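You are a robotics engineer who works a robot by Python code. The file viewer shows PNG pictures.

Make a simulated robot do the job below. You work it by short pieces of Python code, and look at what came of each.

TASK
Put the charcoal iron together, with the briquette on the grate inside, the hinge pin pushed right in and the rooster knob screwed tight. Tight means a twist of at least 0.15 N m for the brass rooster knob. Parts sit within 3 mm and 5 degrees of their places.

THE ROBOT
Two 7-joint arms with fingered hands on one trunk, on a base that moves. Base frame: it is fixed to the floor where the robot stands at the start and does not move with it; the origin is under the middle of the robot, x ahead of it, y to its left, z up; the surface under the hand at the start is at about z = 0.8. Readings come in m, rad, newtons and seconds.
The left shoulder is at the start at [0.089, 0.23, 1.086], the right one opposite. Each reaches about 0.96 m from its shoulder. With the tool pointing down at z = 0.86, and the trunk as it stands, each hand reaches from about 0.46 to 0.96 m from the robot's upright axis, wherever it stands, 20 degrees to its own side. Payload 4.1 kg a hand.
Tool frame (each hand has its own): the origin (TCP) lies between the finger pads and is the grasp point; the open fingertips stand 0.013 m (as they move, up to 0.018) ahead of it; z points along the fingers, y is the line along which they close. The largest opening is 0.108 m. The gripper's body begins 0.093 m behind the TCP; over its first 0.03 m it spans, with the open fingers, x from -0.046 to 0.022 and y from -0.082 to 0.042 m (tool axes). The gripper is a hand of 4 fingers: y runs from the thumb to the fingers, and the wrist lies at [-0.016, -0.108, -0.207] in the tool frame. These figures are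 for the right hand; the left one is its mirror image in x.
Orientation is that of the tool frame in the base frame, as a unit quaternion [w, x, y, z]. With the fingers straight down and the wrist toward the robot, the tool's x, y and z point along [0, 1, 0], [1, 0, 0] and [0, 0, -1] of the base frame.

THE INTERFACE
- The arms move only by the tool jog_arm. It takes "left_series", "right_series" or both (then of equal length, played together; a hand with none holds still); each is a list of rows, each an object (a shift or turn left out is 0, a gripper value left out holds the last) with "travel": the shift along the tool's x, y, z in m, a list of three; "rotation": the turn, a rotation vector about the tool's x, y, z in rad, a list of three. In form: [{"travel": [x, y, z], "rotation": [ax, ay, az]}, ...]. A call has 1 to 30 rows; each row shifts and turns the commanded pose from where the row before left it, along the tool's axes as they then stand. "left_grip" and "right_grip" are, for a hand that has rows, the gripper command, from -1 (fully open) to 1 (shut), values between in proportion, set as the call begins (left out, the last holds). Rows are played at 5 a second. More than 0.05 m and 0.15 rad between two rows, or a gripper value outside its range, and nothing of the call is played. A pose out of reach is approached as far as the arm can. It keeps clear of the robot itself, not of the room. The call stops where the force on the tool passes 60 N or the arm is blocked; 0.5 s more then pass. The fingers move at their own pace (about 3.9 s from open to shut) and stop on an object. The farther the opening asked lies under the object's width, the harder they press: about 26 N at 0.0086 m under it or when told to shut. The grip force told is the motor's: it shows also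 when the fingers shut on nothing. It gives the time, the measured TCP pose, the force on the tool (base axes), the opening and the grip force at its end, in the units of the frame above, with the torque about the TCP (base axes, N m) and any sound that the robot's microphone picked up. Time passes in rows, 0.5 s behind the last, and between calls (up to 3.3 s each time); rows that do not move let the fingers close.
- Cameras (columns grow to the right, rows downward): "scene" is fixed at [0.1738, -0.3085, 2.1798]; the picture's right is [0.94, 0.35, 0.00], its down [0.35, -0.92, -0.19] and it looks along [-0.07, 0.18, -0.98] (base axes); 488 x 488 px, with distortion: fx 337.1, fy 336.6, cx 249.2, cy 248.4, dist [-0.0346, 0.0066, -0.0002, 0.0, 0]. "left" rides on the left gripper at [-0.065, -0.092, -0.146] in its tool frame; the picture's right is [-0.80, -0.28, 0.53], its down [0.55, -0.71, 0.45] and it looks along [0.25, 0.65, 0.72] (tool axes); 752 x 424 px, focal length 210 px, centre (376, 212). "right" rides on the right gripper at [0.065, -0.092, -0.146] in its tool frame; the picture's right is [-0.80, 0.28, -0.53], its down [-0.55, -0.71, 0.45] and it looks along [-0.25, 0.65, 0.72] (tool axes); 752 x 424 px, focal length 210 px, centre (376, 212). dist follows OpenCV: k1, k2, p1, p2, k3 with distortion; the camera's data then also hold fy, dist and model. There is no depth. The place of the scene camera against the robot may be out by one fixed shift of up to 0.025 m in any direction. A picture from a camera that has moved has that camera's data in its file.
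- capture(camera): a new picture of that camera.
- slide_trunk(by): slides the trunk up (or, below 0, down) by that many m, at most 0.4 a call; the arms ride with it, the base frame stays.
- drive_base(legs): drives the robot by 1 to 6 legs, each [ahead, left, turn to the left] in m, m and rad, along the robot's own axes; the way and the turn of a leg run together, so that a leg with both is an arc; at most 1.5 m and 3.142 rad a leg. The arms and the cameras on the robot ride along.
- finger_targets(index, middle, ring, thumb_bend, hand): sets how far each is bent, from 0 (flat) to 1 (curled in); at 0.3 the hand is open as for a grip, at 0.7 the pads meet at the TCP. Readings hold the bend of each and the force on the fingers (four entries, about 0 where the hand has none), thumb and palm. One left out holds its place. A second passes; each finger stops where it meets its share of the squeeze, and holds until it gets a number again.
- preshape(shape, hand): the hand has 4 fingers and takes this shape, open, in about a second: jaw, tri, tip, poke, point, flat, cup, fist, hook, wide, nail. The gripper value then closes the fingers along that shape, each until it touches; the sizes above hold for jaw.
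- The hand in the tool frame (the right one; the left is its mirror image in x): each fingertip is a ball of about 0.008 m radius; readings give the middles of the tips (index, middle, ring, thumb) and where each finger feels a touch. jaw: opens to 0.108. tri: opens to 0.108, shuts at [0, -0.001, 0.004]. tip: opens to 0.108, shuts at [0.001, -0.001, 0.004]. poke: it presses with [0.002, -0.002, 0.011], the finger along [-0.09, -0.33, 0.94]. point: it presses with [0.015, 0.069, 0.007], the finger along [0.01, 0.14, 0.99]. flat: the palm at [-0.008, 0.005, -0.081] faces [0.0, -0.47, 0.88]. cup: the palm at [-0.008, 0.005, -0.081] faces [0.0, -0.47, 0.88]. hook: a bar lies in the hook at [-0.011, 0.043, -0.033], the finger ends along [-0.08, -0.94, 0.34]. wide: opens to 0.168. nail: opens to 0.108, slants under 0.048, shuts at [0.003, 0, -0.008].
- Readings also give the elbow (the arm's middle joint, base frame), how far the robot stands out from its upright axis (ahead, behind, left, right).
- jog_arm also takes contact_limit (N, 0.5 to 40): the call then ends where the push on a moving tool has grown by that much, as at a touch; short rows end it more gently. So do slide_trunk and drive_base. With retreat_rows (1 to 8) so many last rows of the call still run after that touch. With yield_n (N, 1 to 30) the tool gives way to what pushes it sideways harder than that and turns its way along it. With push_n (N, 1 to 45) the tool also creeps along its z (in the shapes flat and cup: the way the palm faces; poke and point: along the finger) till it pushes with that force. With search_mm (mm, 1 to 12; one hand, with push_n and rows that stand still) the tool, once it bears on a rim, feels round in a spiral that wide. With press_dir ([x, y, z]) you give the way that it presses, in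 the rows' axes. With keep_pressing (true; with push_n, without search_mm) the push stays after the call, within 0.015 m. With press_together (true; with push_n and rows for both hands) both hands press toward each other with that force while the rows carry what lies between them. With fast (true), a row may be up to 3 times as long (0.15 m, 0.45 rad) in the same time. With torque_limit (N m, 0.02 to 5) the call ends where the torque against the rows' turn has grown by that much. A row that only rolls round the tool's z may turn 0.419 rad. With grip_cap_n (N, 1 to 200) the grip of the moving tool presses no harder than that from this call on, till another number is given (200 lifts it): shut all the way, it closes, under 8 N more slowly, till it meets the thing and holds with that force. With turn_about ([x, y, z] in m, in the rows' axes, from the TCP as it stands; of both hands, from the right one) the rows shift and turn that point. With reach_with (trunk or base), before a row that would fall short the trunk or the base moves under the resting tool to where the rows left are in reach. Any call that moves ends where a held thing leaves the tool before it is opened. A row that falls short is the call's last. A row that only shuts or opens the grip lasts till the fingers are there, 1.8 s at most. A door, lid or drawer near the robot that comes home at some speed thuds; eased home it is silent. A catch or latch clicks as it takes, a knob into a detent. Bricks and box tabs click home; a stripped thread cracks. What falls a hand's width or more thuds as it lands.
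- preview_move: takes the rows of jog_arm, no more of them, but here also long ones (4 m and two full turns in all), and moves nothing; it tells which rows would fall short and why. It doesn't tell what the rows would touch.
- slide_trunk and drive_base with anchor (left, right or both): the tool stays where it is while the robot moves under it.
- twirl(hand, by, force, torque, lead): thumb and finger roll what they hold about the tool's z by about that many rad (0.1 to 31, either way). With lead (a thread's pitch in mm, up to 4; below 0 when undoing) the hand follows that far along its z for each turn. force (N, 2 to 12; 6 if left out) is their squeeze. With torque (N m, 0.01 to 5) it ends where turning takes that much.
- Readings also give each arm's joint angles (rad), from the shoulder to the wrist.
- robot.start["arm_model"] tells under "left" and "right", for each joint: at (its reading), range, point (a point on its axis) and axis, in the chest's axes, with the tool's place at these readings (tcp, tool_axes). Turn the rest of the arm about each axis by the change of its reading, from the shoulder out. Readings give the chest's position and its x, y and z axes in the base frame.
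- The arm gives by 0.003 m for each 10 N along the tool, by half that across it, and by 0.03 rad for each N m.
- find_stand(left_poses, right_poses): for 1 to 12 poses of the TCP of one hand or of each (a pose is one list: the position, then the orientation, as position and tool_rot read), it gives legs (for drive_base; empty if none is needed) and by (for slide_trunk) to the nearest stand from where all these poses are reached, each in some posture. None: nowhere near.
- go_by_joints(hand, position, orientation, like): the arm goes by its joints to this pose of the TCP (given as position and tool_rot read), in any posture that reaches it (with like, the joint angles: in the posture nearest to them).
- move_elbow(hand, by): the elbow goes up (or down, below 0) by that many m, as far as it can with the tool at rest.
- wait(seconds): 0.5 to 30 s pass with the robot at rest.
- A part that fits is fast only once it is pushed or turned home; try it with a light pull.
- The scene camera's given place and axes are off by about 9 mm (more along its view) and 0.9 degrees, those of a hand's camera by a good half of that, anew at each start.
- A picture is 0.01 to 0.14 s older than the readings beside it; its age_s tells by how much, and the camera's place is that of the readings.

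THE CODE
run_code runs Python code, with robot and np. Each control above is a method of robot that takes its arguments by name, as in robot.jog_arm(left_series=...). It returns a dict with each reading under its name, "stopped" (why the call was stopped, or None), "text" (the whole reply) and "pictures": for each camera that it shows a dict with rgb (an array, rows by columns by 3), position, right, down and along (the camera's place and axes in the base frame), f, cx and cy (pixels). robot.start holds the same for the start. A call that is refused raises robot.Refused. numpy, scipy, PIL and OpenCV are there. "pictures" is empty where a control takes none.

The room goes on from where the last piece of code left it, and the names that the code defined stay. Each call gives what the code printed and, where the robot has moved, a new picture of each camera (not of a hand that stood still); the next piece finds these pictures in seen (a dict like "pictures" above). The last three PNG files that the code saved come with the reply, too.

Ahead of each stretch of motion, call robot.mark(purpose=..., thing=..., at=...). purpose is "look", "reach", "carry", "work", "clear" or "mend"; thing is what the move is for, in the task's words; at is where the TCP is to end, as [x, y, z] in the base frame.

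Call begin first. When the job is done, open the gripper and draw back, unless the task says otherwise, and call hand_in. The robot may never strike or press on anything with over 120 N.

Request:
begin()

```text
The code runs in /workdir/runs/start0.
time_s: 0.0
left_position: [0.6771, -0.1205, 1.1437]
left_tool_rot: [-0.001, 0.707, 0.707, -0.001]
left_ft_force: [-0.1, 0.4, 1.3]
left_ft_torque: [-0.02, -0.04, -0.01]
left_grip_width: 0.1077
left_gripper_force: 0.1
left_shape: jaw
left_bend: [0.3, 0.3, 0.3, 0.3]
left_finger forces: [0.1, 0.1, 0.1, 0.0, 0.1, 0.0]
left_fingertips: [[-0.0089, 0.0614, 0.0037], [0.0097, 0.0618, 0.0042], [0.0278, 0.0622, -0.0007], [0.0069, -0.0609, 0.0023]]
left_joint angles: [2.063, 0.415, -1.265, 0.927, -1.712, 1.52, -2.185]
left_elbow: [0.4239, 0.1846, 1.2724]
right_position: [0.4277, -0.5321, 1.108]
right_tool_rot: [0.0, 0.707, 0.707, 0.0]
right_ft_force: [0.8, -1.0, -0.3]
right_ft_torque: [0.03, 0.0, -0.02]
right_grip_width: 0.1081
right_gripper_force: 0.1
right_shape: jaw
right_bend: [0.3, 0.3, 0.3, 0.3]
right_finger forces: [0.1, 0.1, 0.1, 0.0, 0.0, 0.0]
right_fingertips: [[0.0089, 0.0614, 0.0035], [-0.0106, 0.0622, 0.0044], [-0.0277, 0.0617, -0.0002], [-0.0072, -0.0614, 0.0019]]
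right_joint angles: [-0.077, 1.571, 0.89, 2.098, 1.667, -1.709, 0.517]
right_elbow: [0.0819, -0.6221, 1.08]
trunk travel left (down, up): [-0.562, 0.378]
robot x, y, heading: [-0.0011, -0.0046, 0.005]
stands out: [0.76, 0.289, 0.3, 0.695]
chest position: [0.0023, -0.002, 1.0545]
chest axes: [[1.0, 0.0, -0.0034], [0.0, 1.0, 0.0025], [0.0034, -0.0025, 1.0]]
at 0 s; pictures: scene, right, left
```

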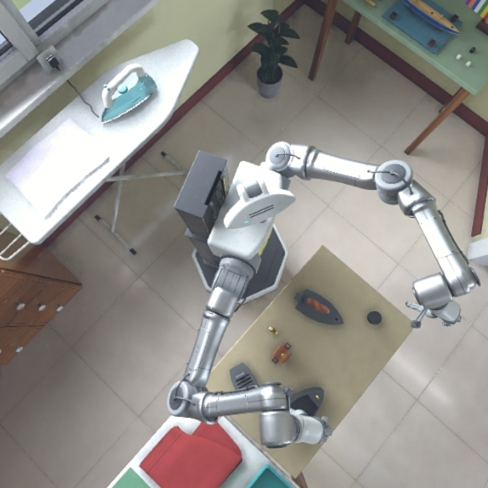

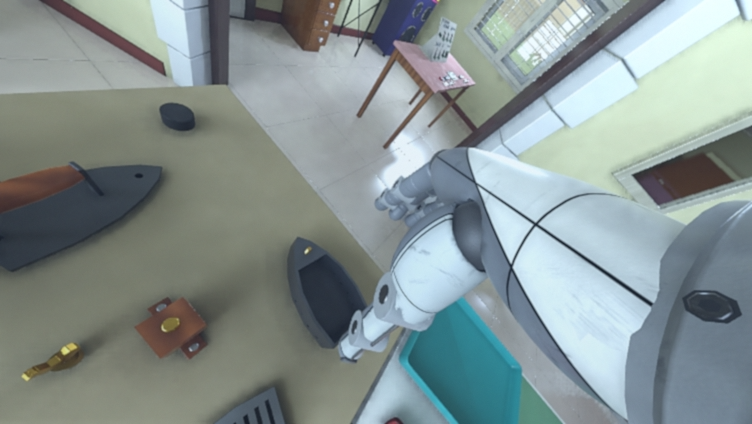

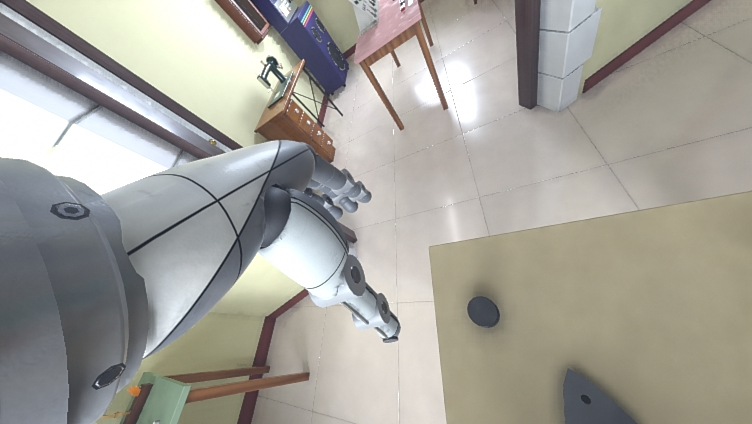

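```python
import numpy as np, cv2
from PIL import Image
S=robot.start
print(S.keys())
for k,v in S['pictures'].items():
    print(k,{a:(b if a!='rgb' else b.shape) for a,b in v.items()})
print(S['arm_model'])
def crop(img,x0,y0,x1,y1,s,fn):
    c=Image.fromarray(img[y0:y1,x0:x1]).resize(((x1-x0)*s,(y1-y0)*s),Image.BICUBIC); c.save(fn)
crop(S['pictures']['scene']['rgb'],200,230,430,488,4,'a.png')
crop(S['pictures']['right']['rgb'],0,80,400,424,3,'b.png')
```

```text
dict_keys(['stopped', 'text', 'time_s', 'left_position', 'left_tool_rot', 'left_ft_force', 'left_ft_torque', 'left_grip_width', 'left_gripper_force', 'left_shape', 'left_bend', 'left_finger forces', 'left_fingertips', 'left_joint angles', 'left_elbow', 'right_position', 'right_tool_rot', 'right_ft_force', 'right_ft_torque', 'right_grip_width', 'right_gripper_force', 'right_shape', 'right_bend', 'right_finger forces', 'right_fingertips', 'right_joint angles', 'right_elbow', 'trunk travel left (down, up)', 'robot x, y, heading', 'stands out', 'chest position', 'chest axes', 'pictures', 'arm_model'])
scene {'position': array([ 0.1738, -0.3085,  2.1798]), 'right': array([0.935 , 0.3547, 0.    ]), 'down': array([ 0.3481, -0.9177, -0.1914]), 'along': array([-0.0679,  0.179 , -0.9815]), 'f': 337.1, 'cx': 249.2, 'cy': 248.4, 'fy': 336.6, 'dist': array([-0.0346,  0.0066, -0.0002,  0.    ,  0.    ]), 'model': 'radial', 'age_s': 0.03, 'rgb': (488, 488, 3)}
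right {'position': array([ 0.3377, -0.4662,  1.254 ]), 'right': array([ 0.2837, -0.7992,  0.5299]), 'down': array([-0.7074, -0.5475, -0.4469]), 'along': array([ 0.6473, -0.2481, -0.7207]), 'f': 209.7, 'cx': 376.0, 'cy': 212.0, 'age_s': 0.029, 'rgb': (424, 752, 3)}
left {'position': array([ 0.5861, -0.1863,  1.2895]), 'right': array([-0.2821, -0.7974, -0.5334]), 'down': array([-0.7076,  0.5484, -0.4455]), 'along': array([ 0.6479,  0.2517, -0.719 ]), 'f': 209.7, 'cx': 376.0, 'cy': 212.0, 'age_s': 0.027, 'rgb': (424, 752, 3)}
{'left': {'at': [2.06298, 0.41556, -1.26589, 0.9259, -1.71269, 1.51948, -2.18533], 'range': [[-1.15192, 2.96706], [-0.40143, 2.56563], [-2.56563, 2.56563], [0.03491, 2.51327], [-2.86234, 2.86234], [-2.00713, 2.00713], [-3.00197, 3.00197]], 'point': [[0.0664, 0.1683, 0.0001], [0.0855, 0.2326, 0.0306], [0.1859, 0.2294, 0.0864], [0.4186, 0.1906, 0.2173], [0.4932, 0.1228, 0.262], [0.5607, -0.0978, 0.2998], [0.594, -0.098, 0.2561]], 'axis': [[0.001, -0.9561, -0.2931], [-0.4754, -0.2583, 0.841], [-0.8738, 0.0274, -0.4855], [0.4842, -0.0436, -0.8739], [-0.4892, 0.8146, -0.3117], [0.6496, 0.5787, 0.493], [-0.6063, 0.0031, 0.7952]], 'slides': [False, False, False, False, False, False, False], 'tcp': [0.6701, -0.1148, 0.0935], 'tool_axes': [[-0.0001, 1.0, -0.004], [1.0, 0.0002, 0.0056], [0.0056, -0.004, -1.0]]}, 'right': {'at': [-0.07732, 1.57062, 0.88942, 2.09771, 1.66679, -1.70903, 0.51574], 'range': [[-1.15192, 2.96706], [-0.40143, 2.56563], [-2.56563, 2.56563], [0.03491, 2.51327], [-2.86234, 2.86234], [-2.00713, 2.00713], [-3.00197, 3.00197]], 'point': [[0.0664, -0.163, 0.0009], [0.0648, -0.2365, 0.0012], [0.0621, -0.3514, 0.0015], [0.0776, -0.6197, 0.0254], [0.1513, -0.5953, 0.1036], [0.3119, -0.5416, 0.2647], [0.3453, -0.5418, 0.221]], 'axis': [[-0.001, -0.9546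, 0.298], [-0.9973, 0.023, 0.0703], [-0.0228, -0.9997, 0.003], [-0.7303, 0.0188, 0.6829], [0.6016, 0.4913, 0.6298], [0.3922, -0.8686, 0.3029], [0.6063, -0.0035, -0.7952]], 'slides': [False, False, False, False, False, False, False], 'tcp': [0.4213, -0.5264, 0.0583], 'tool_axes': [[0.0001, 1.0, -0.0044], [1.0, 0.0, 0.0056], [0.0056, -0.0044, -1.0]]}}
at 0 s; pictures: a.png, b.png
```

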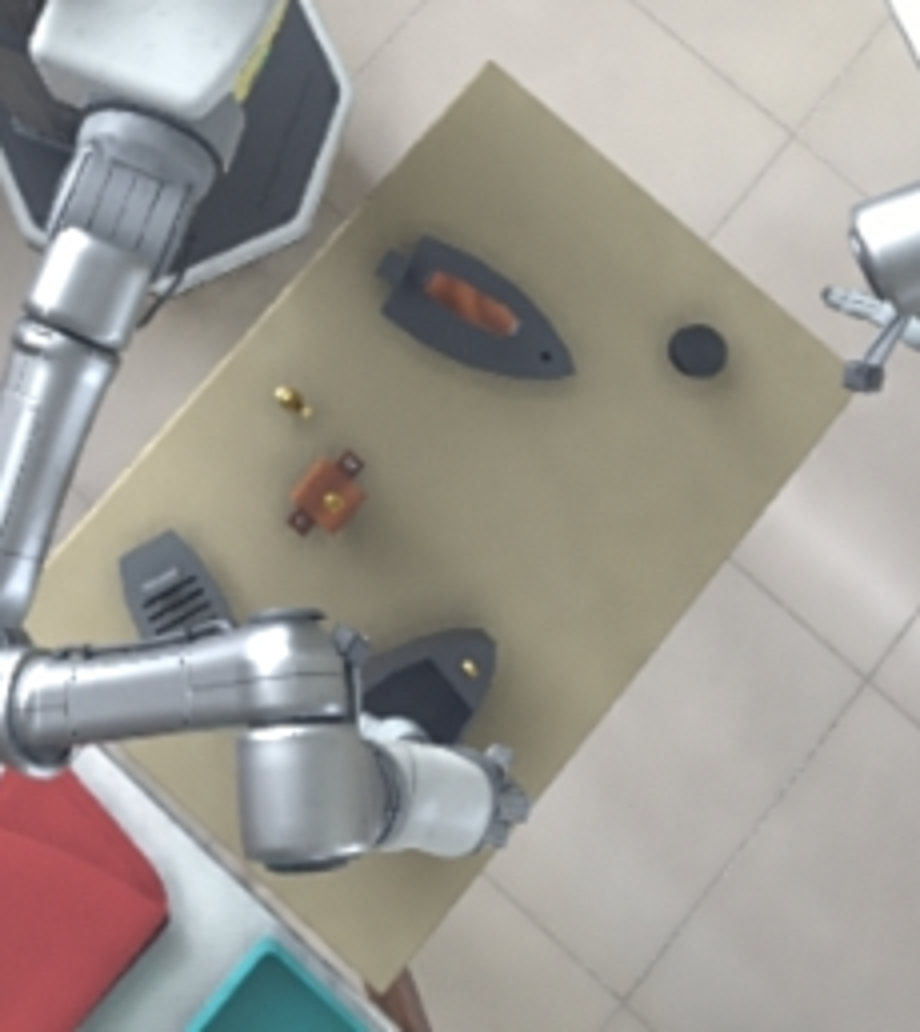

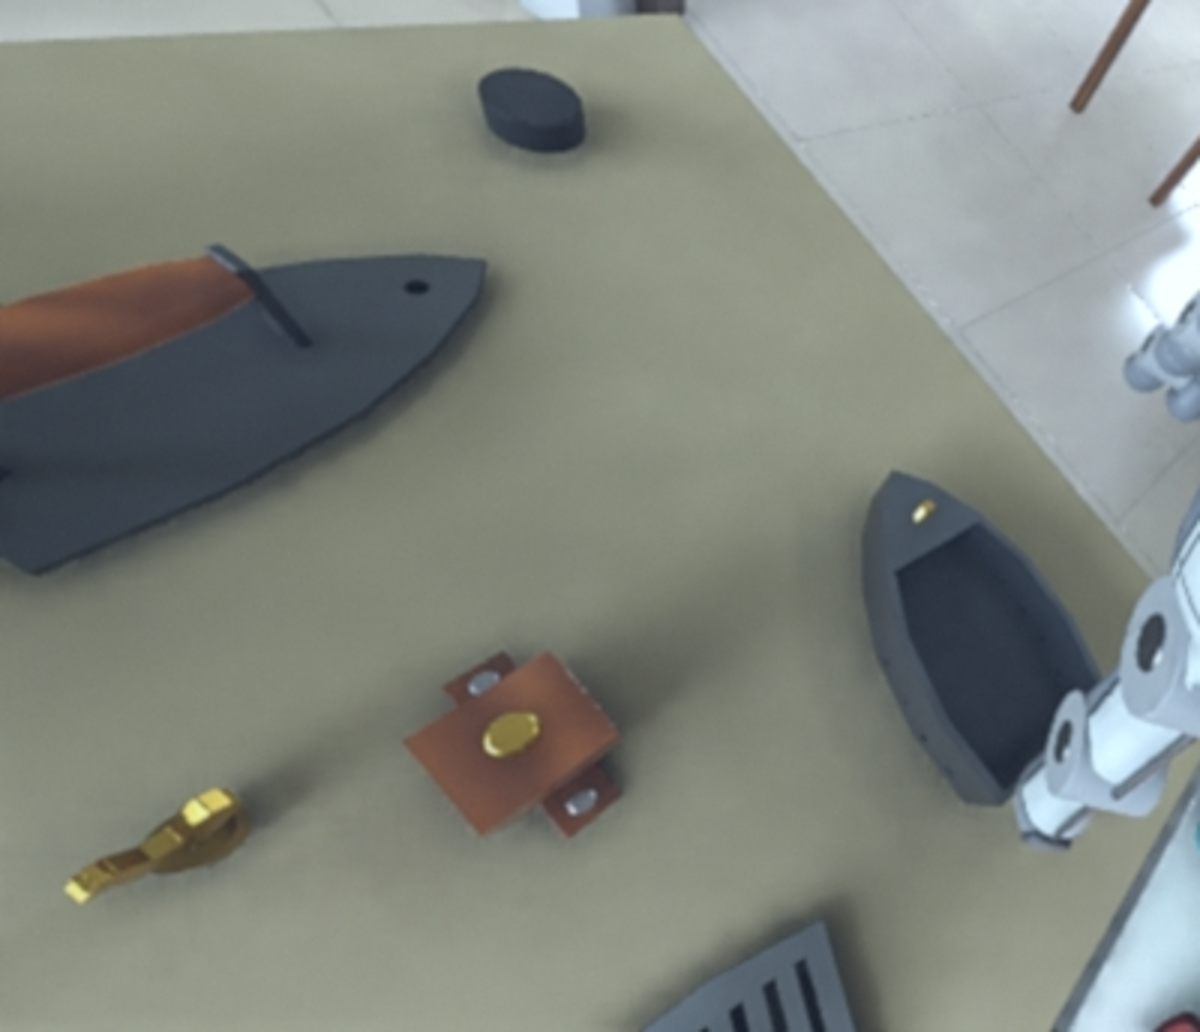

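```python
from scipy.spatial.transform import Rotation as Rot
def cap(cam,n=1):
    ps=[]
    for i in range(n):
        r=robot.capture(camera=cam)
        p=r['pictures'][cam] if 'pictures' in r else r
        ps.append(p)
    q=dict(ps[-1]); q['rgb']=np.mean([p['rgb'].astype(float) for p in ps],0).round().astype(np.uint8)
    return q
def ray(p,u,v):
    if 'dist' in p:
        K=np.array([[p['f'],0,p['cx']],[0,p.get('fy',p['f']),p['cy']],[0,0,1]])
        xy=cv2.undistortPoints(np.array([[[u,v]]],float),K,np.array(p['dist'],float))[0,0]
    else: xy=((u-p['cx'])/p['f'],(v-p['cy'])/p['f'])
    d=np.array(p['right'])*xy[0]+np.array(p['down'])*xy[1]+np.array(p['along'])
    return np.array(p['position']),d/np.linalg.norm(d)
def onz(p,u,v,z):
    o,d=ray(p,u,v); return o+d*(z-o[2])/d[2]
def proj(p,X):
    X=np.atleast_2d(X)-np.array(p['position'])
    x=X@np.array(p['right']);y=X@np.array(p['down']);z=X@np.array(p['along'])
    x=x/z;y=y/z
    if 'dist' in p:
        k1,k2,p1,p2,k3=p['dist'];r2=x*x+y*y;s=1+k1*r2+k2*r2*r2
        x,y=x*s+2*p1*x*y+p2*(r2+2*x*x),y*s+p1*(r2+2*y*y)+2*p2*x*y
    return np.stack([p['cx']+p['f']*x,p['cy']+p.get('fy',p['f'])*y],1)
def tri(obs):
    A=np.zeros((3,3));b=np.zeros(3);rs=[]
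    for p,u,v in obs:
        o,d=ray(p,u,v);M=np.eye(3)-np.outer(d,d);A+=M;b+=M@o;rs.append((o,M))
    X=np.linalg.solve(A,b)
    return X,[float(np.linalg.norm(M@(X-o))) for o,M in rs]
np.set_printoptions(precision=4,suppress=True,linewidth=160)
s0=cap('scene',6);r0=cap('right',6);l0=cap('left',6)
def crop(img,x0,y0,x1,y1,s,fn,gamma=1.0,grid=0):
    a=img[y0:y1,x0:x1].astype(float)/255
    a=(a**gamma*255).astype(np.uint8)
    a=cv2.resize(a,None,fx=s,fy=s,interpolation=cv2.INTER_CUBIC)
    if grid:
        for x in range((x0//grid+1)*grid,x1,grid):
            X=int((x-x0+0.5)*s);cv2.line(a,(X,0),(X,10),(255,255,0),1);cv2.putText(a,str(x),(X-12,22),0,0.4,(255,255,0),1)
        for y in range((y0//grid+1)*grid,y1,grid):
            Y=int((y-y0+0.5)*s);cv2.line(a,(0,Y),(10,Y),(255,255,0),1);cv2.putText(a,str(y),(12,Y+4),0,0.4,(255,255,0),1)
    Image.fromarray(a).save(fn);return a
crop(s0['rgb'],220,270,400,430,6,'a.png',0.7,10)
crop(r0['rgb'],260,220,400,370,7,'b.png',0.6,10)
crop(l0['rgb'],400,220,700,424,4,'c.png',0.7,20)
```

```text
at 0 s; pictures: a.png, b.png, c.png
```

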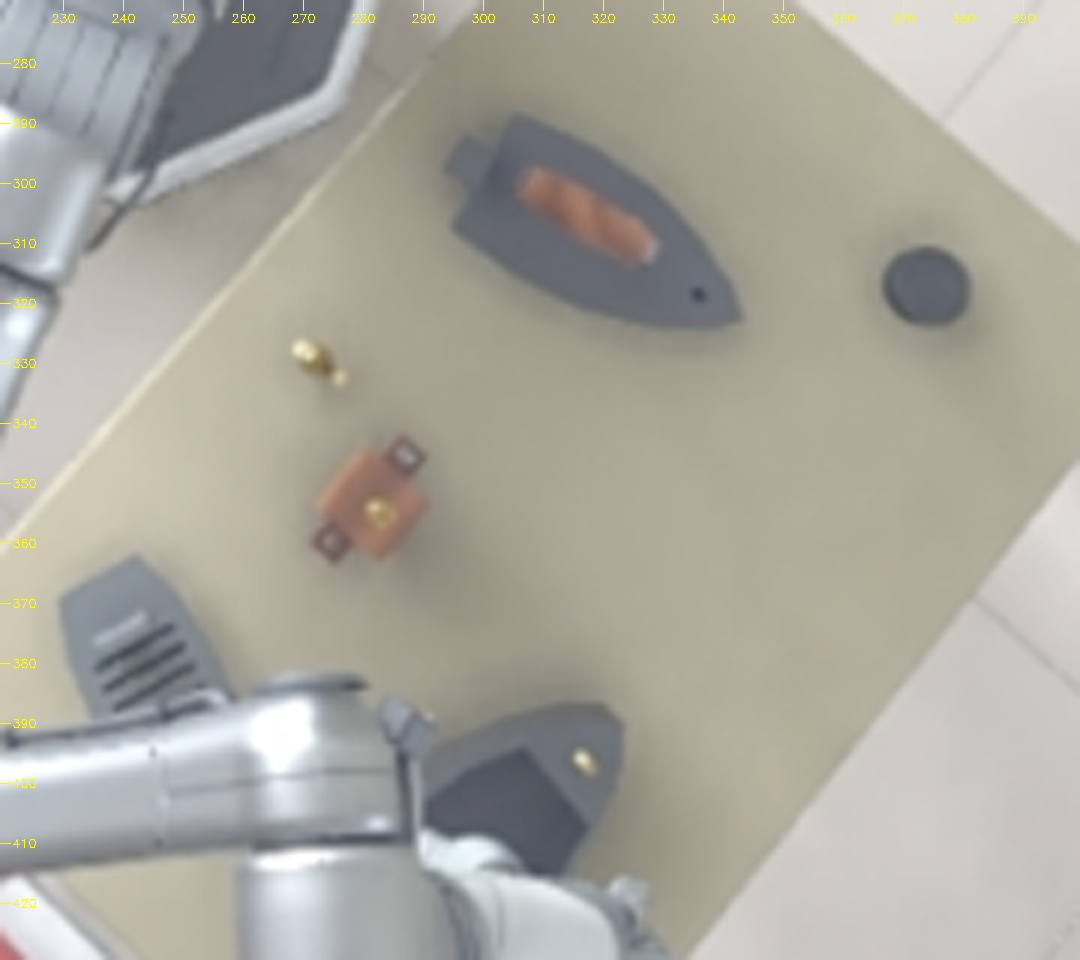

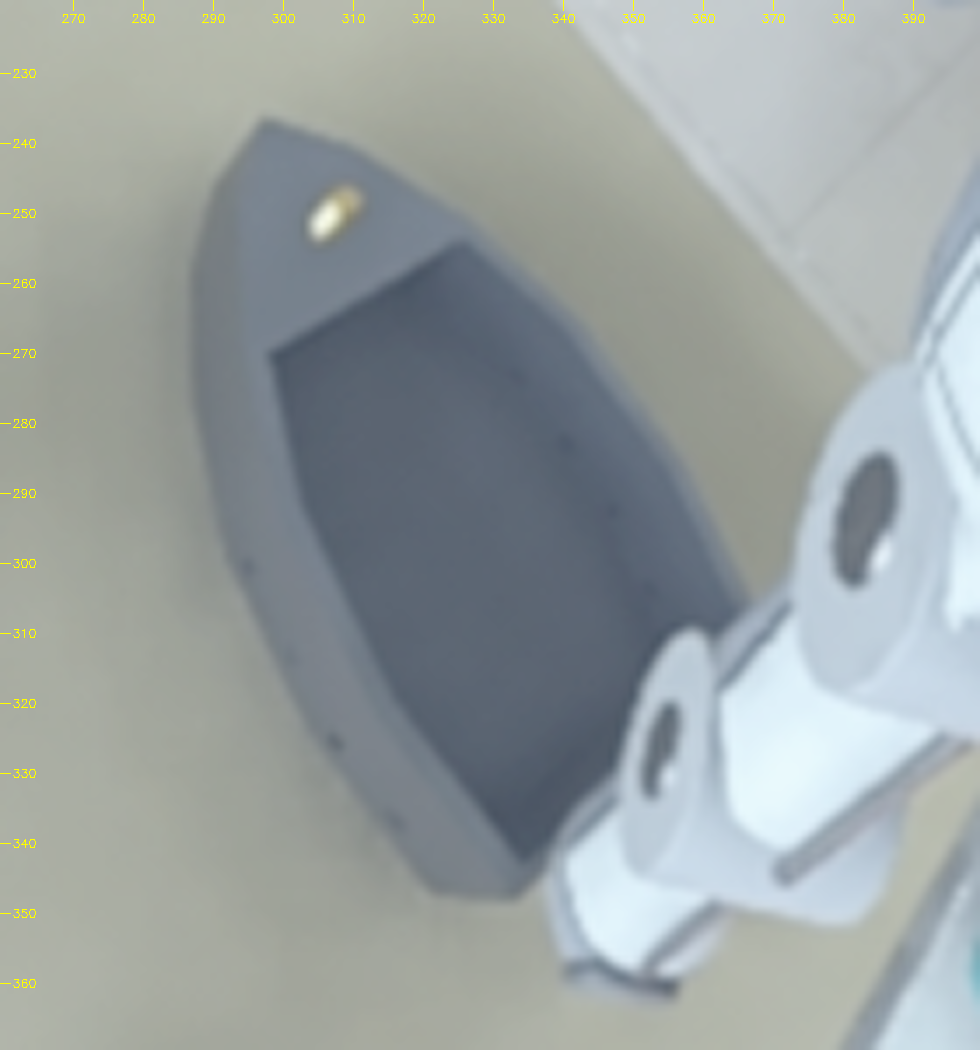

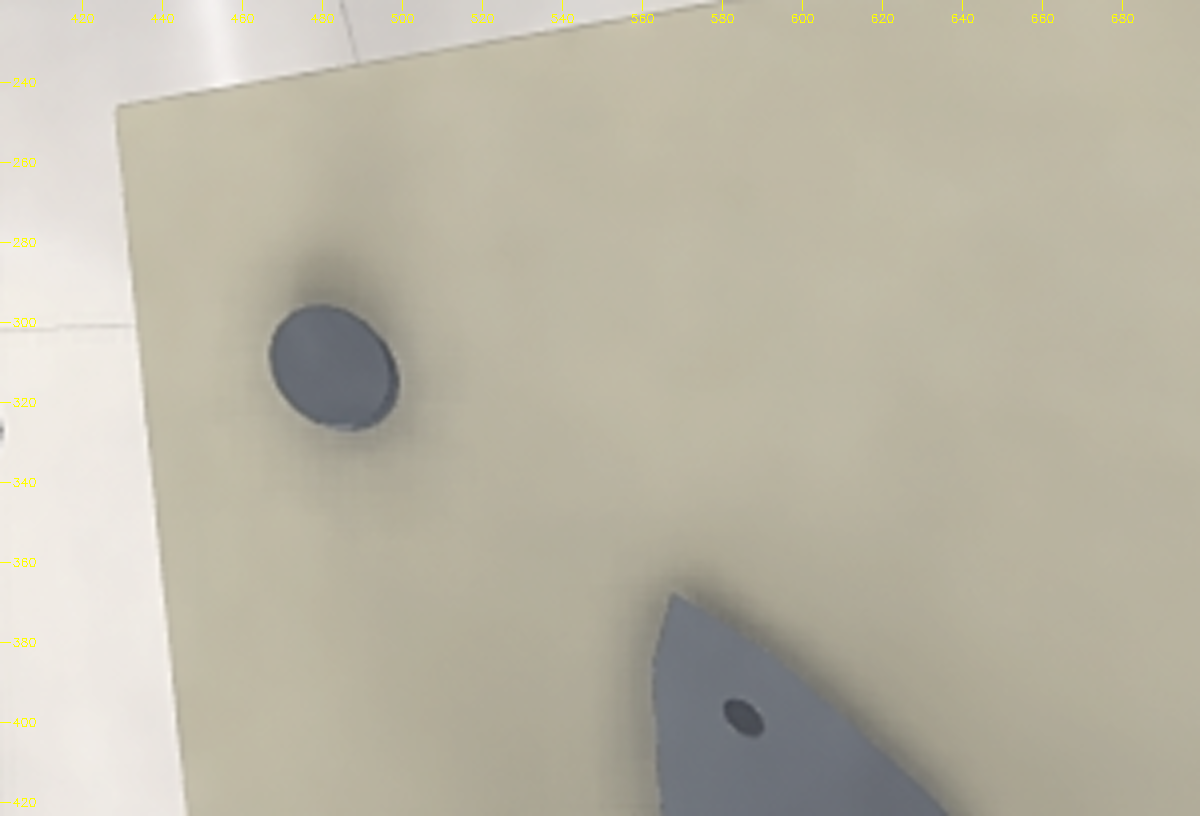

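```python
print('corner',tri([(l0,428.5,245.5),(r0,227.3,84.8)]),tri([(l0,428.5,245.5),(r0,227.3,84.8),(s0,413,328)]))
print('lid hole',tri([(l0,585.5,399),(r0,138.3,175.5)]),tri([(l0,585.5,399),(s0,335.8,318.6)]),tri([(r0,138.3,175.5),(s0,335.8,318.6)]))
print('lid tip',tri([(l0,567.5,367.8),(r0,161.8,166.3)]),tri([(l0,567.5,367.8),(s0,343,322.5)]))
print('briq',tri([(l0,482,311),(r0,176.8,112)]),tri([(l0,482,311),(s0,374.3,317.2)]))
print('pin',tri([(r0,170.3,324.5),(s0,282.5,354.8)]))
print('stud',tri([(r0,308.7,248.5),(s0,317.5,397)]))
print('body tip',tri([(r0,297.5,236.5),(s0,323,390)]))
for n,(u,v),z in [('rooster',(271.5,329),0.81),('grate1',(229.5,369),0.8),('grate2',(242,362.5),0.8),('gratetab',(240,374),0.82),('lidlug',(297,296.5),0.81),('lidc1',(305.3,288.7),0.81),('lidc2',(295,307),0.81),('tc',(322.5,245.5),0.8),('tc',(413,328),0.8),('tc',(295.5,477),0.8)]:
    print(n,onz(s0,u,v,z))
crop(r0['rgb'],0,280,300,424,4,'a.png',0.7,10)
crop(r0['rgb'],0,140,200,290,5,'b.png',0.6,10)
```

```text
corner (array([ 0.8286, -0.1082,  0.7968]), [0.005982479887256492, 0.0059824798872564]) (array([ 0.8116, -0.1209,  0.8139]), [0.01333376668101619, 0.006365593594468598, 0.011398427738228734])
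lid hole (array([ 0.5038, -0.199 ,  0.806 ]), [0.005931695303856419, 0.005931695303856358]) (array([ 0.5069, -0.2027,  0.7972]), [0.0002553229029792731, 0.00025532290297922773]) (array([ 0.498 , -0.2035,  0.8198]), [0.003448399572961999, 0.003448399572962091])
lid tip (array([ 0.5392, -0.2046,  0.8048]), [0.0054614658639194295, 0.005461465863919222]) (array([ 0.5416, -0.2076,  0.7888]), [0.0012941107137944125, 0.0012941107137943374])
briq (array([ 0.6479, -0.1404,  0.8225]), [0.006274288106139326, 0.006274288106139197]) (array([ 0.6597, -0.1398,  0.7741]), [0.0002504243161083198, 0.0002504243161083252])
pin (array([ 0.338 , -0.4053,  0.8923]), [0.0033344269164336695, 0.003334426916433712])
stud (array([ 0.5217, -0.5041,  0.8435]), [0.001146488225494271, 0.0011464882254941253])
body tip (array([ 0.5329, -0.473 ,  0.8424]), [0.0015913839995100015, 0.0015913839995100917])
rooster [ 0.2773 -0.3321  0.81  ]
grate1 [ 0.1771 -0.5347  0.8   ]
grate2 [ 0.2141 -0.4944  0.8   ]
gratetab [ 0.2216 -0.5343  0.82  ]
lidlug [ 0.3295 -0.1754  0.81  ]
lidc1 [ 0.3506 -0.1338  0.81  ]
lidc2 [ 0.3359 -0.2178  0.81  ]
tc [0.3607 0.0635 0.8   ]
tc [ 0.8106 -0.1287  0.8   ]
tc [ 0.549  -0.8101  0.8   ]
at 0 s; pictures: a.png, b.png
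```

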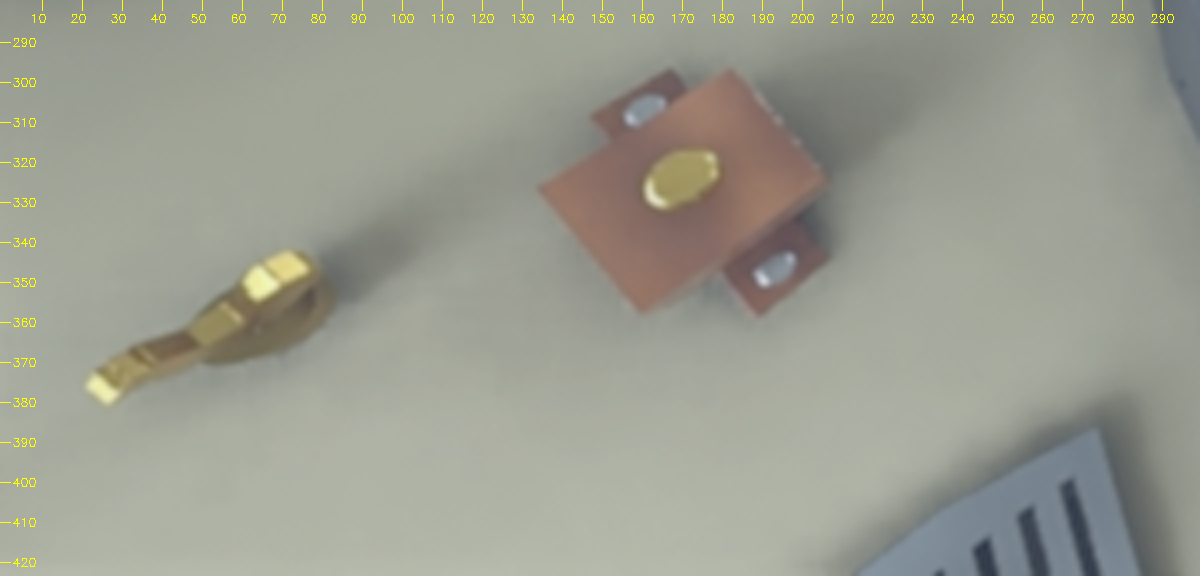

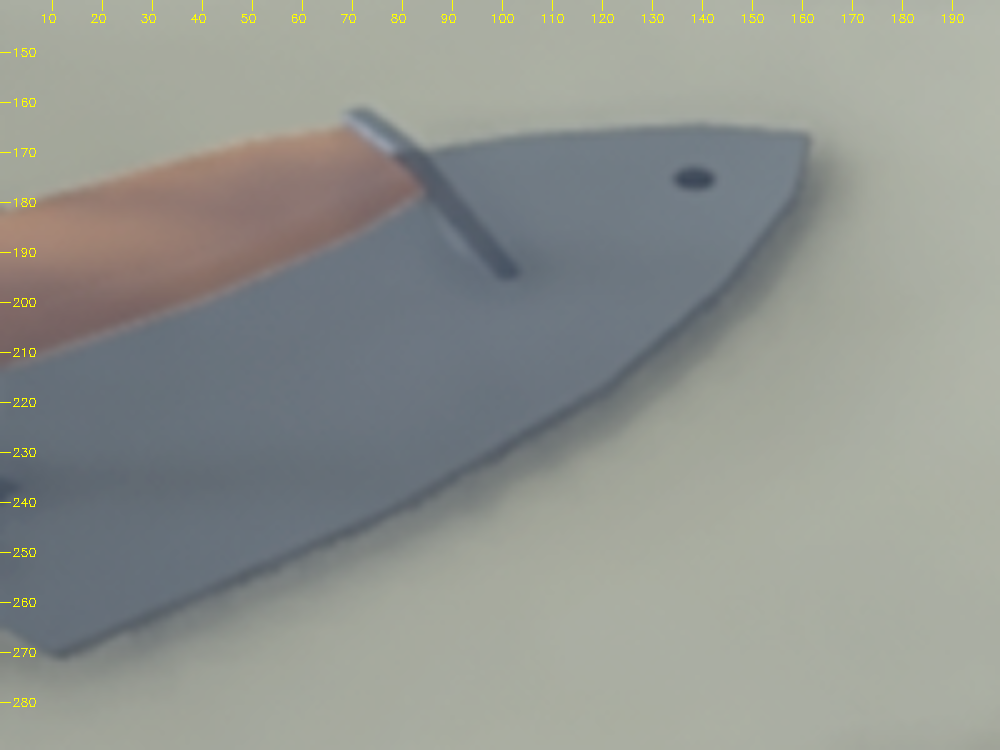

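```python
from scipy.optimize import least_squares
AM=S['arm_model']
def q2R(q): return Rot.from_quat([q[1],q[2],q[3],q[0]]).as_matrix()
def R2q(R):
    x,y,z,w=Rot.from_matrix(R).as_quat(); return [float(w),float(x),float(y),float(z)]
def Rz(a): return Rot.from_euler('z',a,degrees=True).as_matrix()
def Rx(a): return Rot.from_euler('x',a,degrees=True).as_matrix()
def Ry(a): return Rot.from_euler('y',a,degrees=True).as_matrix()
RD=np.array([[0,1,0],[1,0,0],[0,0,-1.]])
def down(h): return Rz(h)@RD   # tool y along heading h
CH=(np.array(S['chest position']),np.array(S['chest axes']).T)
def rodr(a,t):
    K=np.array([[0,-a[2],a[1]],[a[2],0,-a[0]],[-a[1],a[0],0]]);return np.eye(3)+np.sin(t)*K+(1-np.cos(t))*K@K
def fk(h,q,ch=None,pts=False):
    m=AM[h];R=np.eye(3);t=np.zeros(3);P=[]
    cp,cR=ch or CH
    for i in range(7):
        a=np.array(m['axis'][i]);a=a/np.linalg.norm(a);p=np.array(m['point'][i])
        P.append(cp+cR@(R@p+t))
        Ri=rodr(a,q[i]-m['at'][i]);ti=p-Ri@p
        t=R@ti+t;R=R@Ri
    X=cp+cR@(R@np.array(m['tcp'])+t);RR=cR@R@np.array(m['tool_axes']).T
    return (X,RR,np.array(P)) if pts else (X,RR)
def ik(h,X,R,q0,ch=None,w=0.003):
    rg=np.array(AM[h]['range']);q0=np.clip(q0,rg[:,0]+0.031,rg[:,1]-0.031)
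    def f(q):
        x,r=fk(h,q,ch);return np.r_[x-X,0.3*Rot.from_matrix(r@R.T).as_rotvec(),w*(q-q0)]
    s=least_squares(f,q0,bounds=(rg[:,0]+0.03,rg[:,1]-0.03),max_nfev=60)
    return s.x,float(np.linalg.norm(s.fun[:6]))
for h in ('left','right'):
    print(fk(h,S[h+'_joint angles'],pts=True))
last=S
def pose(h,r=None):
    r=r or last;return np.array(r[h+'_position']),q2R(r[h+'_tool_rot'])
def rows_from(poses,X0,R0):
    rows=[]
    for X,R in poses:
        rows.append({'travel':[float(v) for v in R0.T@(X-X0)],'rotation':[float(v) for v in Rot.from_matrix(R0.T@R).as_rotvec()]});X0,R0=X,R
    return rows
def interp(X0,R0,X1,R1,n):
    rv=Rot.from_matrix(R0.T@R1).as_rotvec()
    return [(X0+(X1-X0)*s,R0@Rot.from_rotvec(rv*s).as_matrix()) for s in np.arange(1,n+1)/n]
X0,R0=pose('right')
for hd in (-45,135):
    for X,R in [([0.2216,-0.5343,0.82],down(hd)),([0.49,-0.55,0.83],down(hd-75))]:
        q,e=ik('right',np.array(X),R,np.array(S['right_joint angles']));print(hd,q,e)
print(robot.preview_move(right_series=rows_from([(np.array([0.22,-0.53,0.95]),down(-45)),(np.array([0.22,-0.53,0.82]),down(-45)),(np.array([0.22,-0.53,0.92]),down(-45)),(np.array([0.49,-0.55,0.92]),down(-120)),(np.array([0.49,-0.55,0.83]),down(-120))],X0,R0))['text'])
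```

```text
(array([ 0.6719, -0.1177,  1.1453]), array([[ 0.0014,  1.    ,  0.0012],
       [ 1.    , -0.0014, -0.0017],
       [-0.0017,  0.0012, -1.    ]]), array([[ 0.0687,  0.1663,  1.0548],
       [ 0.0879,  0.2305,  1.0854],
       [ 0.1885,  0.2271,  1.1408],
       [ 0.4216,  0.1878,  1.2708],
       [ 0.4963,  0.1198,  1.3151],
       [ 0.5635, -0.101 ,  1.3521],
       [ 0.5966, -0.1012,  1.3083]]))
(array([ 0.4238, -0.5283,  1.1105]), array([[ 0.0006,  1.    ,  0.003 ],
       [ 1.    , -0.0006, -0.0016],
       [-0.0016,  0.003 , -1.    ]]), array([[ 0.0687, -0.165 ,  1.0548],
       [ 0.0671, -0.2385,  1.0549],
       [ 0.0644, -0.3534,  1.055 ],
       [ 0.08  , -0.6218,  1.0782],
       [ 0.1539, -0.5975,  1.1563],
       [ 0.3149, -0.544 ,  1.3171],
       [ 0.3482, -0.5441,  1.2733]]))
-45 [-0.3215  0.5673  0.9207  2.4833  0.7451 -1.9771  0.5121] 0.08157754207191134
-45 [ 0.9506  1.5216 -1.0814  2.022   1.3613 -1.9771  2.7987] 0.0003561884018347922
135 [-0.6811  1.3585  0.7379  2.1722  2.1423 -1.9771 -1.9086] 0.00012559615455505298
135 [ 0.1549  1.1097  0.3656  1.7545  1.6841 -1.712  -0.8008] 7.31798591812688e-05
right hand would fall short: row 1, 2, 3, 4 (row 1: joint 1, 4 at its end (1 is at the shoulder); short by 0.12 m and 0.349 rad; another posture of the arm reaches the last pose; with reach_with the robot looks for a place from which the rows are in reach)
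right fingertips at the last pose, as now bent (base frame): [[0.467, -0.606, 0.827], [0.45, -0.598, 0.827], [0.435, -0.589, 0.831], [0.514, -0.493, 0.829]]
at 0 s; pictures: scene
```

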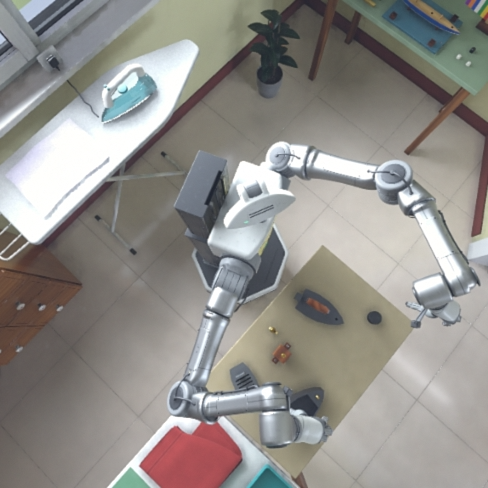

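```python
from scipy.optimize import minimize
import time
def chest(th,dz,xy=(0,0)):
    return (Rz(th)@CH[0]+np.array([xy[0],xy[1],dz]),Rz(th)@CH[1])
def ikm(h,X,R,q0,ch):
    rg=np.array(AM[h]['range']);mid=rg.mean(1);hw=(rg[:,1]-rg[:,0])/2
    def f(q):
        x,r=fk(h,q,ch);m=hw-np.abs(q-mid)
        return np.r_[x-X,0.3*Rot.from_matrix(r@R.T).as_rotvec(),0.004*np.exp(-m/0.25)]
    s=least_squares(f,np.clip(q0,rg[:,0]+0.01,rg[:,1]-0.01),bounds=(rg[:,0],rg[:,1]),max_nfev=40)
    q=s.x;m=hw-np.abs(q-mid)
    return q,float(np.linalg.norm(s.fun[:6])),float(m.min()),int(m.argmin())+1
def horiz(h,tilt=0): # tool z along heading h, y down
    return Rz(h)@Ry(tilt)@np.array([[0,0,1],[-1,0,0],[0,-1,0.]])
KP=[('right','g135',[0.22,-0.534,0.815],down(135)),('right','g60',[0.49,-0.55,0.83],down(60)),
('right','g45',[0.25,-0.57,0.815],down(45)),('right','g-30',[0.47,-0.57,0.83],down(-30)),
('right','pin60',[0.338,-0.405,0.89],down(60)),('right','pinH',[0.36,-0.63,0.85],horiz(-30)),
('right','roo',[0.277,-0.332,0.83],down(78)),('right','st90',[0.52,-0.504,0.87],down(90)),('right','st-90',[0.52,-0.504,0.87],down(-90)),
('left','b',[0.65,-0.14,0.81],down(-60)),('left','b2',[0.47,-0.58,0.83],down(-120)),('left','l1',[0.42,-0.185,0.86],down(-98)),('left','l2',[0.47,-0.58,0.9],down(-30))]
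t=time.time()
for th in (-25,-35,-45):
  for dz in (0,0.1,0.2):
    ch=chest(th,dz);o=[]
    for h,n,X,R in KP:
        q,e,m,j=ikm(h,np.array(X),R,np.array(S[h+'_joint angles']),ch)
        o.append(f"{n}:{m:.2f}j{j}" if e<0.002 else f"{n}:X{e:.3f}")
    print(th,dz,' '.join(o))
print(time.time()-t)
```

```text
-25 0 g135:0.49j4 g60:0.78j6 g45:0.41j4 g-30:0.49j4 pin60:0.22j4 pinH:0.18j4 roo:0.02j4 st90:0.48j6 st-90:0.54j6 b:0.23j7 b2:X0.162 l1:0.00j7 l2:0.09j2
-25 0.1 g135:0.55j4 g60:0.86j6 g45:0.47j4 g-30:0.59j4 pin60:0.23j4 pinH:X0.049 roo:0.09j4 st90:0.57j6 st-90:0.51j6 b:0.43j7 b2:X0.157 l1:0.41j3 l2:X0.002
-25 0.2 g135:0.68j4 g60:0.92j6 g45:0.60j4 g-30:0.76j4 pin60:0.33j4 pinH:0.63j4 roo:0.24j4 st90:0.63j6 st-90:0.49j7 b:0.58j3 b2:X0.064 l1:0.57j3 l2:X0.017
-35 0 g135:0.50j6 g60:0.73j6 g45:0.49j4 g-30:X0.093 pin60:0.33j4 pinH:X0.058 roo:0.14j4 st90:0.40j6 st-90:X0.189 b:0.35j7 b2:X0.141 l1:0.12j7 l2:0.46j2
-35 0.1 g135:0.61j6 g60:0.81j6 g45:0.55j4 g-30:0.72j4 pin60:0.35j4 pinH:0.19j2 roo:0.20j4 st90:0.47j6 st-90:X0.225 b:0.59j7 b2:X0.135 l1:0.36j4 l2:0.40j2
-35 0.2 g135:0.64j6 g60:0.84j6 g45:0.69j4 g-30:0.90j4 pin60:0.44j4 pinH:X0.023 roo:0.34j4 st90:0.39j6 st-90:0.53j6 b:0.67j5 b2:X0.136 l1:0.47j4 l2:0.28j2
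-45 0 g135:X0.138 g60:0.66j6 g45:0.60j4 g-30:X0.173 pin60:0.48j4 pinH:X0.052 roo:0.27j4 st90:X0.012 st-90:X0.262 b:0.39j7 b2:X0.121 l1:0.21j4 l2:0.74j2
-45 0.1 g135:0.04j2 g60:0.71j6 g45:0.67j4 g-30:0.89j4 pin60:0.49j4 pinH:X0.039 roo:0.33j4 st90:X0.017 st-90:X0.296 b:0.65j7 b2:X0.115 l1:0.23j4 l2:0.67j2
-45 0.2 g135:X0.017 g60:X0.004 g45:0.82j4 g-30:0.91j2 pin60:0.58j4 pinH:X0.029 roo:0.47j4 st90:X0.032 st-90:0.61j2 b:0.59j5 b2:X0.114 l1:0.34j4 l2:0.58j2
11.459117650985718
at 0 s; pictures: none, as the robot has not moved
```

```python
_A={h:np.array([np.array(a)/np.linalg.norm(a) for a in AM[h]['axis']]) for h in AM}
_P={h:np.array(AM[h]['point']) for h in AM}
RG={h:np.array(AM[h]['range']) for h in AM}
def fkj(h,q,ch):
    m=AM[h];cp,cR=ch;R=cR.copy();t=cp.copy();P=[];A=[]
    for i in range(7):
        a=_A[h][i];p=_P[h][i]
        P.append(R@p+t);A.append(R@a)
        Ri=rodr(a,q[i]-m['at'][i]);t=R@(p-Ri@p)+t;R=R@Ri
    X=R@np.array(m['tcp'])+t;RR=R@np.array(m['tool_axes']).T
    P=np.array(P);A=np.array(A)
    return X,RR,np.r_[np.cross(A,X-P).T,0.3*A.T],P
def step_ik(h,X,R,q,ch,it=12):
    rg=RG[h];q=q.copy()
    for k in range(it):
        x,r,J,P=fkj(h,q,ch)
        e=np.r_[X-x,0.3*Rot.from_matrix(R@r.T).as_rotvec()]
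        Ji=J.T@np.linalg.inv(J@J.T+1e-4*np.eye(6))
        g=np.exp(-(q-rg[:,0])/0.3)-np.exp(-(rg[:,1]-q)/0.3)
        dq=Ji@e+(np.eye(7)-np.linalg.pinv(J)@J)@g*(0.3 if k<it-3 else 0)
        dq*=min(1,0.3/max(1e-9,np.abs(dq).max()))
        q=np.clip(q+dq,rg[:,0],rg[:,1])
    x,r,J,P=fkj(h,q,ch);e=np.r_[X-x,0.3*Rot.from_matrix(R@r.T).as_rotvec()]
    m=np.minimum(q-rg[:,0],rg[:,1]-q)
    return q,np.linalg.norm(e),m.min(),m.argmin()+1,P
def track(h,q,ch,kps,verbose=False):
    q=np.array(q);X0,R0,_,_=fkj(h,q,ch);R0=Rot.from_matrix(R0).as_matrix();o=[]
    for n,X,R in kps:
        X=np.array(X,float)
        for x,r in interp(X0,R0,X,R,8): q,e,m,j,P=step_ik(h,x,r,q,ch)
        X0,R0=X,R
        o.append(f"{n}:{m:.2f}j{j}" if e<0.002 else f"{n}:X{e:.3f}j{j}")
        if verbose: print(o[-1],q.round(2),'elbow',P[3].round(2),'wrist',P[5].round(2))
    return ' '.join(o)
KR=[('g70',[0.33,-0.55,1.0],down(70)),('g135',[0.22,-0.534,0.815],down(135)),('g60',[0.49,-0.55,0.83],down(60)),('pin',[0.338,-0.405,0.89],down(-30)),('pinH',[0.36,-0.63,0.85],horiz(-30)@Rz(180)),
('roo',[0.277,-0.332,0.83],down(78)),('st90',[0.52,-0.504,0.87],down(90)),('st0',[0.52,-0.504,0.87],down(0)),('st-90',[0.52,-0.504,0.87],down(-90))]
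KL=[('b',[0.65,-0.14,0.81],down(-60)),('b2',[0.47,-0.58,0.83],down(-120)),('l1',[0.42,-0.185,0.86],down(-98)),('l2',[0.47,-0.58,0.9],down(-30))]
for th in (0,-25,-35,-45,-55):
  for dz in (0,0.1,0.2):
    ch=chest(th,dz)
    print(th,dz,track('right',S['right_joint angles'],ch,KR),'|',track('left',S['left_joint angles'],ch,KL))
print(horiz(-30)@Rz(180))
```

```text
0 0 g70:0.26j6 g135:0.18j6 g60:0.77j6 pin:X0.197j4 pinH:0.32j2 roo:0.21j4 st90:0.44j6 st0:X0.116j7 st-90:X0.516j4 | b:X0.045j7 b2:X0.629j7 l1:X0.106j7 l2:X0.221j2
0 0.1 g70:0.40j6 g135:0.40j4 g60:0.83j4 pin:X0.165j4 pinH:0.13j7 roo:X0.043j2 st90:X0.217j1 st0:X0.318j2 st-90:0.01j2 | b:X0.062j7 b2:X0.743j7 l1:X0.122j7 l2:X0.307j2
0 0.2 g70:0.50j4 g135:0.51j4 g60:0.94j5 pin:X0.045j4 pinH:0.00j7 roo:X0.120j3 st90:X0.460j3 st0:0.54j4 st-90:0.29j6 | b:X0.113j7 b2:X0.829j7 l1:X0.125j7 l2:X0.392j2
-25 0 g70:0.13j5 g135:0.03j1 g60:X0.183j1 pin:X0.216j2 pinH:X0.306j1 roo:X0.006j2 st90:X0.248j1 st0:X0.119j2 st-90:X0.205j1 | b:0.22j7 b2:X0.425j2 l1:X0.004j7 l2:0.06j2
-25 0.1 g70:0.51j6 g135:0.47j6 g60:0.84j5 pin:X0.053j4 pinH:0.22j7 roo:X0.224j3 st90:X0.415j3 st0:0.04j3 st-90:0.42j6 | b:0.34j7 b2:X0.428j2 l1:0.20j7 l2:X0.019j2
-25 0.2 g70:0.61j6 g135:0.56j6 g60:0.91j5 pin:0.08j4 pinH:0.04j7 roo:X0.148j3 st90:X0.372j3 st0:0.15j3 st-90:0.40j6 | b:0.50j7 b2:X0.466j4 l1:0.50j7 l2:X0.096j2
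-35 0 g70:X0.018j2 g135:X0.076j1 g60:X0.289j1 pin:X0.248j2 pinH:X0.326j1 roo:X0.074j2 st90:X0.352j1 st0:X0.232j2 st-90:X0.321j1 | b:0.31j7 b2:X0.427j4 l1:0.10j7 l2:0.46j2
-35 0.1 g70:X0.055j1 g135:X0.164j1 g60:X0.357j1 pin:X0.342j2 pinH:X0.462j1 roo:X0.146j1 st90:X0.396j1 st0:X0.267j1 st-90:X0.369j1 | b:0.50j7 b2:X0.487j4 l1:0.37j4 l2:0.39j2
-35 0.2 g70:0.59j6 g135:0.55j6 g60:0.85j6 pin:0.19j4 pinH:0.01j7 roo:X0.174j3 st90:X0.369j3 st0:X0.363j3 st-90:0.45j6 | b:0.67j7 b2:X0.099j4 l1:0.19j4 l2:0.30j2
-45 0 g70:X0.155j1 g135:X0.178j1 g60:X0.389j1 pin:X0.300j2 pinH:X0.398j1 roo:X0.158j2 st90:X0.447j1 st0:X0.342j2 st-90:X0.430j1 | b:0.35j7 b2:X0.324j7 l1:0.16j7 l2:0.74j2
-45 0.1 g70:X0.179j1 g135:X0.247j1 g60:X0.443j1 pin:X0.412j2 pinH:X0.512j1 roo:X0.229j1 st90:X0.483j1 st0:X0.372j1 st-90:X0.473j1 | b:0.59j7 b2:X0.388j7 l1:0.23j4 l2:0.68j2
-45 0.2 g70:X0.234j1 g135:X0.334j1 g60:X0.516j1 pin:X0.464j2 pinH:X0.643j1 roo:X0.320j1 st90:X0.538j1 st0:X0.462j1 st-90:X0.536j1 | b:0.54j5 b2:0.03j5 l1:0.34j4 l2:0.59j2
-55 0 g70:X0.271j1 g135:X0.274j1 g60:X0.481j1 pin:X0.365j2 pinH:X0.486j1 roo:X0.245j2 st90:X0.534j1 st0:X0.442j2 st-90:X0.531j1 | b:0.34j7 b2:X0.257j7 l1:0.09j4 l2:0.67j6
-55 0.1 g70:X0.289j1 g135:X0.331j1 g60:X0.527j1 pin:X0.498j2 pinH:X0.584j1 roo:X0.308j1 st90:X0.566j1 st0:X0.471j1 st-90:X0.574j1 | b:0.56j4 b2:X0.299j7 l1:0.11j4 l2:0.75j6
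-55 0.2 g70:X0.332j1 g135:X0.406j1 g60:X0.589j1 pin:X0.564j2 pinH:X0.705j1 roo:X0.387j1 st90:X0.614j1 st0:X0.546j1 st-90:X0.634j1 | b:0.40j5 b2:0.07j3 l1:0.22j4 l2:0.71j5
[[ 0.5    0.     0.866]
 [ 0.866  0.    -0.5  ]
 [-0.     1.     0.   ]]
at 0 s; pictures: none, as the robot has not moved
```

```python
def camR(p): return np.array([p['right'],p['down'],p['along']]).T
CT={}
for h,p in (('right',r0),('left',l0)):
    X,R=pose(h,S);CT[h]=(R.T@(np.array(p['position'])-X),R.T@camR(p))
print(CT)
def cam_at(h,X,R):
    t,C=CT[h];C=R@C
    return {'position':np.array(X)+R@t,'right':C[:,0],'down':C[:,1],'along':C[:,2],'f':209.7,'cx':376.,'cy':212.}
print('rear corner',onz(r0,333,348,0.845),'tip',onz(r0,297.5,236.5,0.845),'in corners',onz(r0,298,270,0.845),onz(r0,326,253.5,0.845),'grate corner',onz(r0,274,386,0.805))
pts=np.array([[0.40,-0.645,0.85],[0.533,-0.473,0.84],[0.195,-0.515,0.8],[0.30,-0.63,0.8],[0.338,-0.405,0.89]])
for X,hd in [([0.33,-0.60,1.03],45),([0.33,-0.63,1.03],45),([0.30,-0.60,1.0],45),([0.30,-0.63,1.0],45),([0.28,-0.60,0.98],45),([0.33,-0.62,1.02],80)]:
    print(X,hd,proj(cam_at('right',X,down(hd)),pts).round().tolist())
X0,R0=pose('right')
print(robot.preview_move(right_series=rows_from(interp(X0,R0,np.array([0.29,-0.60,0.99]),down(45),6),X0,R0))['text'])
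```

```text
{'right': (array([ 0.0659, -0.09  , -0.146 ]), array([[-0.7992, -0.5475, -0.2481],
       [ 0.2837, -0.7074,  0.6473],
       [-0.5299,  0.4469,  0.7207]])), 'left': (array([-0.0658, -0.0914, -0.1455]), array([[-0.7974,  0.5484,  0.2517],
       [-0.2806, -0.7063,  0.6499],
       [ 0.5342,  0.4475,  0.7172]]))}
rear corner [ 0.3853 -0.6267  0.845 ] tip [ 0.5308 -0.4716  0.845 ] in corners [ 0.4736 -0.5064  0.845 ] [ 0.5299 -0.5387  0.845 ] grate corner [ 0.3119 -0.5706  0.805 ]
[0.33, -0.6, 1.03] 45 [[361.0, 304.0], [380.0, 206.0], [187.0, 271.0], [288.0, 324.0], [291.0, 167.0]]
[0.33, -0.63, 1.03] 45 [[355.0, 286.0], [375.0, 195.0], [185.0, 250.0], [284.0, 304.0], [286.0, 152.0]]
[0.3, -0.6, 1.0] 45 [[385.0, 295.0], [397.0, 199.0], [215.0, 259.0], [313.0, 314.0], [314.0, 156.0]]
[0.3, -0.63, 1.0] 45 [[378.0, 276.0], [392.0, 188.0], [211.0, 239.0], [308.0, 294.0], [309.0, 141.0]]
[0.28, -0.6, 0.98] 45 [[401.0, 288.0], [409.0, 194.0], [233.0, 251.0], [330.0, 307.0], [330.0, 149.0]]
[0.33, -0.62, 1.02] 80 [[353.0, 321.0], [419.0, 251.0], [249.0, 210.0], [283.0, 298.0], [360.0, 175.0]]
every row is in reach
right fingertips at the last pose, as now bent (base frame): [[0.327, -0.549, 0.987], [0.341, -0.562, 0.987], [0.353, -0.575, 0.991], [0.252, -0.647, 0.989]]
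at 0 s; pictures: scene
```

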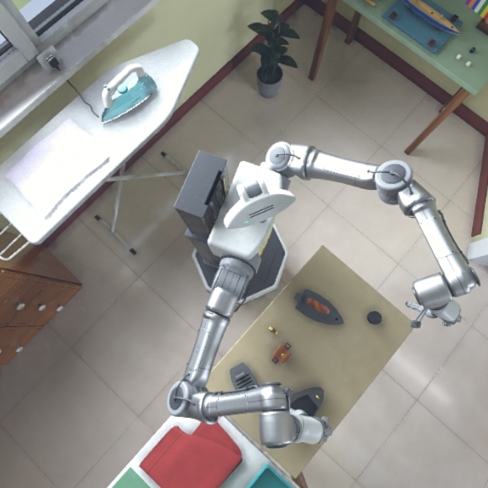

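```python
pts=np.array([[0.39,-0.645,0.85],[0.44,-0.68,0.85],[0.533,-0.473,0.84],[0.195,-0.515,0.8],[0.30,-0.63,0.8],[0.338,-0.405,0.89]])
Xt=np.array([0.36,-0.625,1.02]);Rt=down(40)
print(proj(cam_at('right',Xt,Rt),pts).round().tolist())
def show(r,hs=('right',)):
    print('t',r['time_s'],'stopped',r['stopped'])
    for h in hs:
        X,R=pose(h,r)
        print(h,X,'y',R[:,1].round(3),'z',R[:,2].round(3),'F',r[h+'_ft_force'],'T',r[h+'_ft_torque'],'w',r[h+'_grip_width'],'gf',r[h+'_gripper_force'],'ff',r[h+'_finger forces'],'q',r[h+'_joint angles'],'elb',r[h+'_elbow'])
    for k in r:
        if k not in S and k!='pictures': print(' ',k,r[k])
def jog(h,poses,grip=None,**kw):
    global last
    X0,R0=pose(h);a={h+'_series':rows_from(poses,X0,R0)}
    if grip is not None:a[h+'_grip']=grip
    last=robot.jog_arm(**a,**kw);show(last,(h,));return last
VIEWS={}
def snap(name,h,n=6):
    p=cap(h,n);p['hand']=h
    if h!='scene': p['tcp']=pose(h);p['tips']=last[h+'_fingertips']
    VIEWS[name]=p;return p
for n,p,h in (('r0',r0,'right'),('l0',l0,'left'),('s0',s0,'scene')):
    p['hand']=h;VIEWS[n]=p
    if h!='scene':p['tcp']=pose(h,S)
robot.mark(purpose='reach',thing='grate',at=[0.23,-0.54,0.82])
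X0,R0=pose('right')
jog('right',interp(X0,R0,Xt,Rt,6))
r1=snap('r1','right');s1=snap('s1','scene')
crop(r1['rgb'],120,200,400,380,5,'a.png',0.6,10)
```

```text
[[337.0, 295.0], [372.0, 302.0], [361.0, 190.0], [143.0, 271.0], [265.0, 319.0], [255.0, 149.0]]
t 2.5 stopped None
right [ 0.361  -0.624   1.0222] y [0.765 0.643 0.002] z [ 0.004 -0.002 -1.   ] F [-0.2, 0.4, 0.1] T [-0.02, 0.0, -0.02] w 0.1081 gf 0.1 ff [0.1, 0.0, 0.0, 0.0, 0.0, 0.0] q [-0.332, 1.391, 1.077, 1.815, 1.972, -1.782, -0.473] elb [0.0272, -0.6163, 1.0192]
  right joints allow a turn about the tool's z of [2.269, -1.047]
at 2 s; pictures: scene, right, a.png
```

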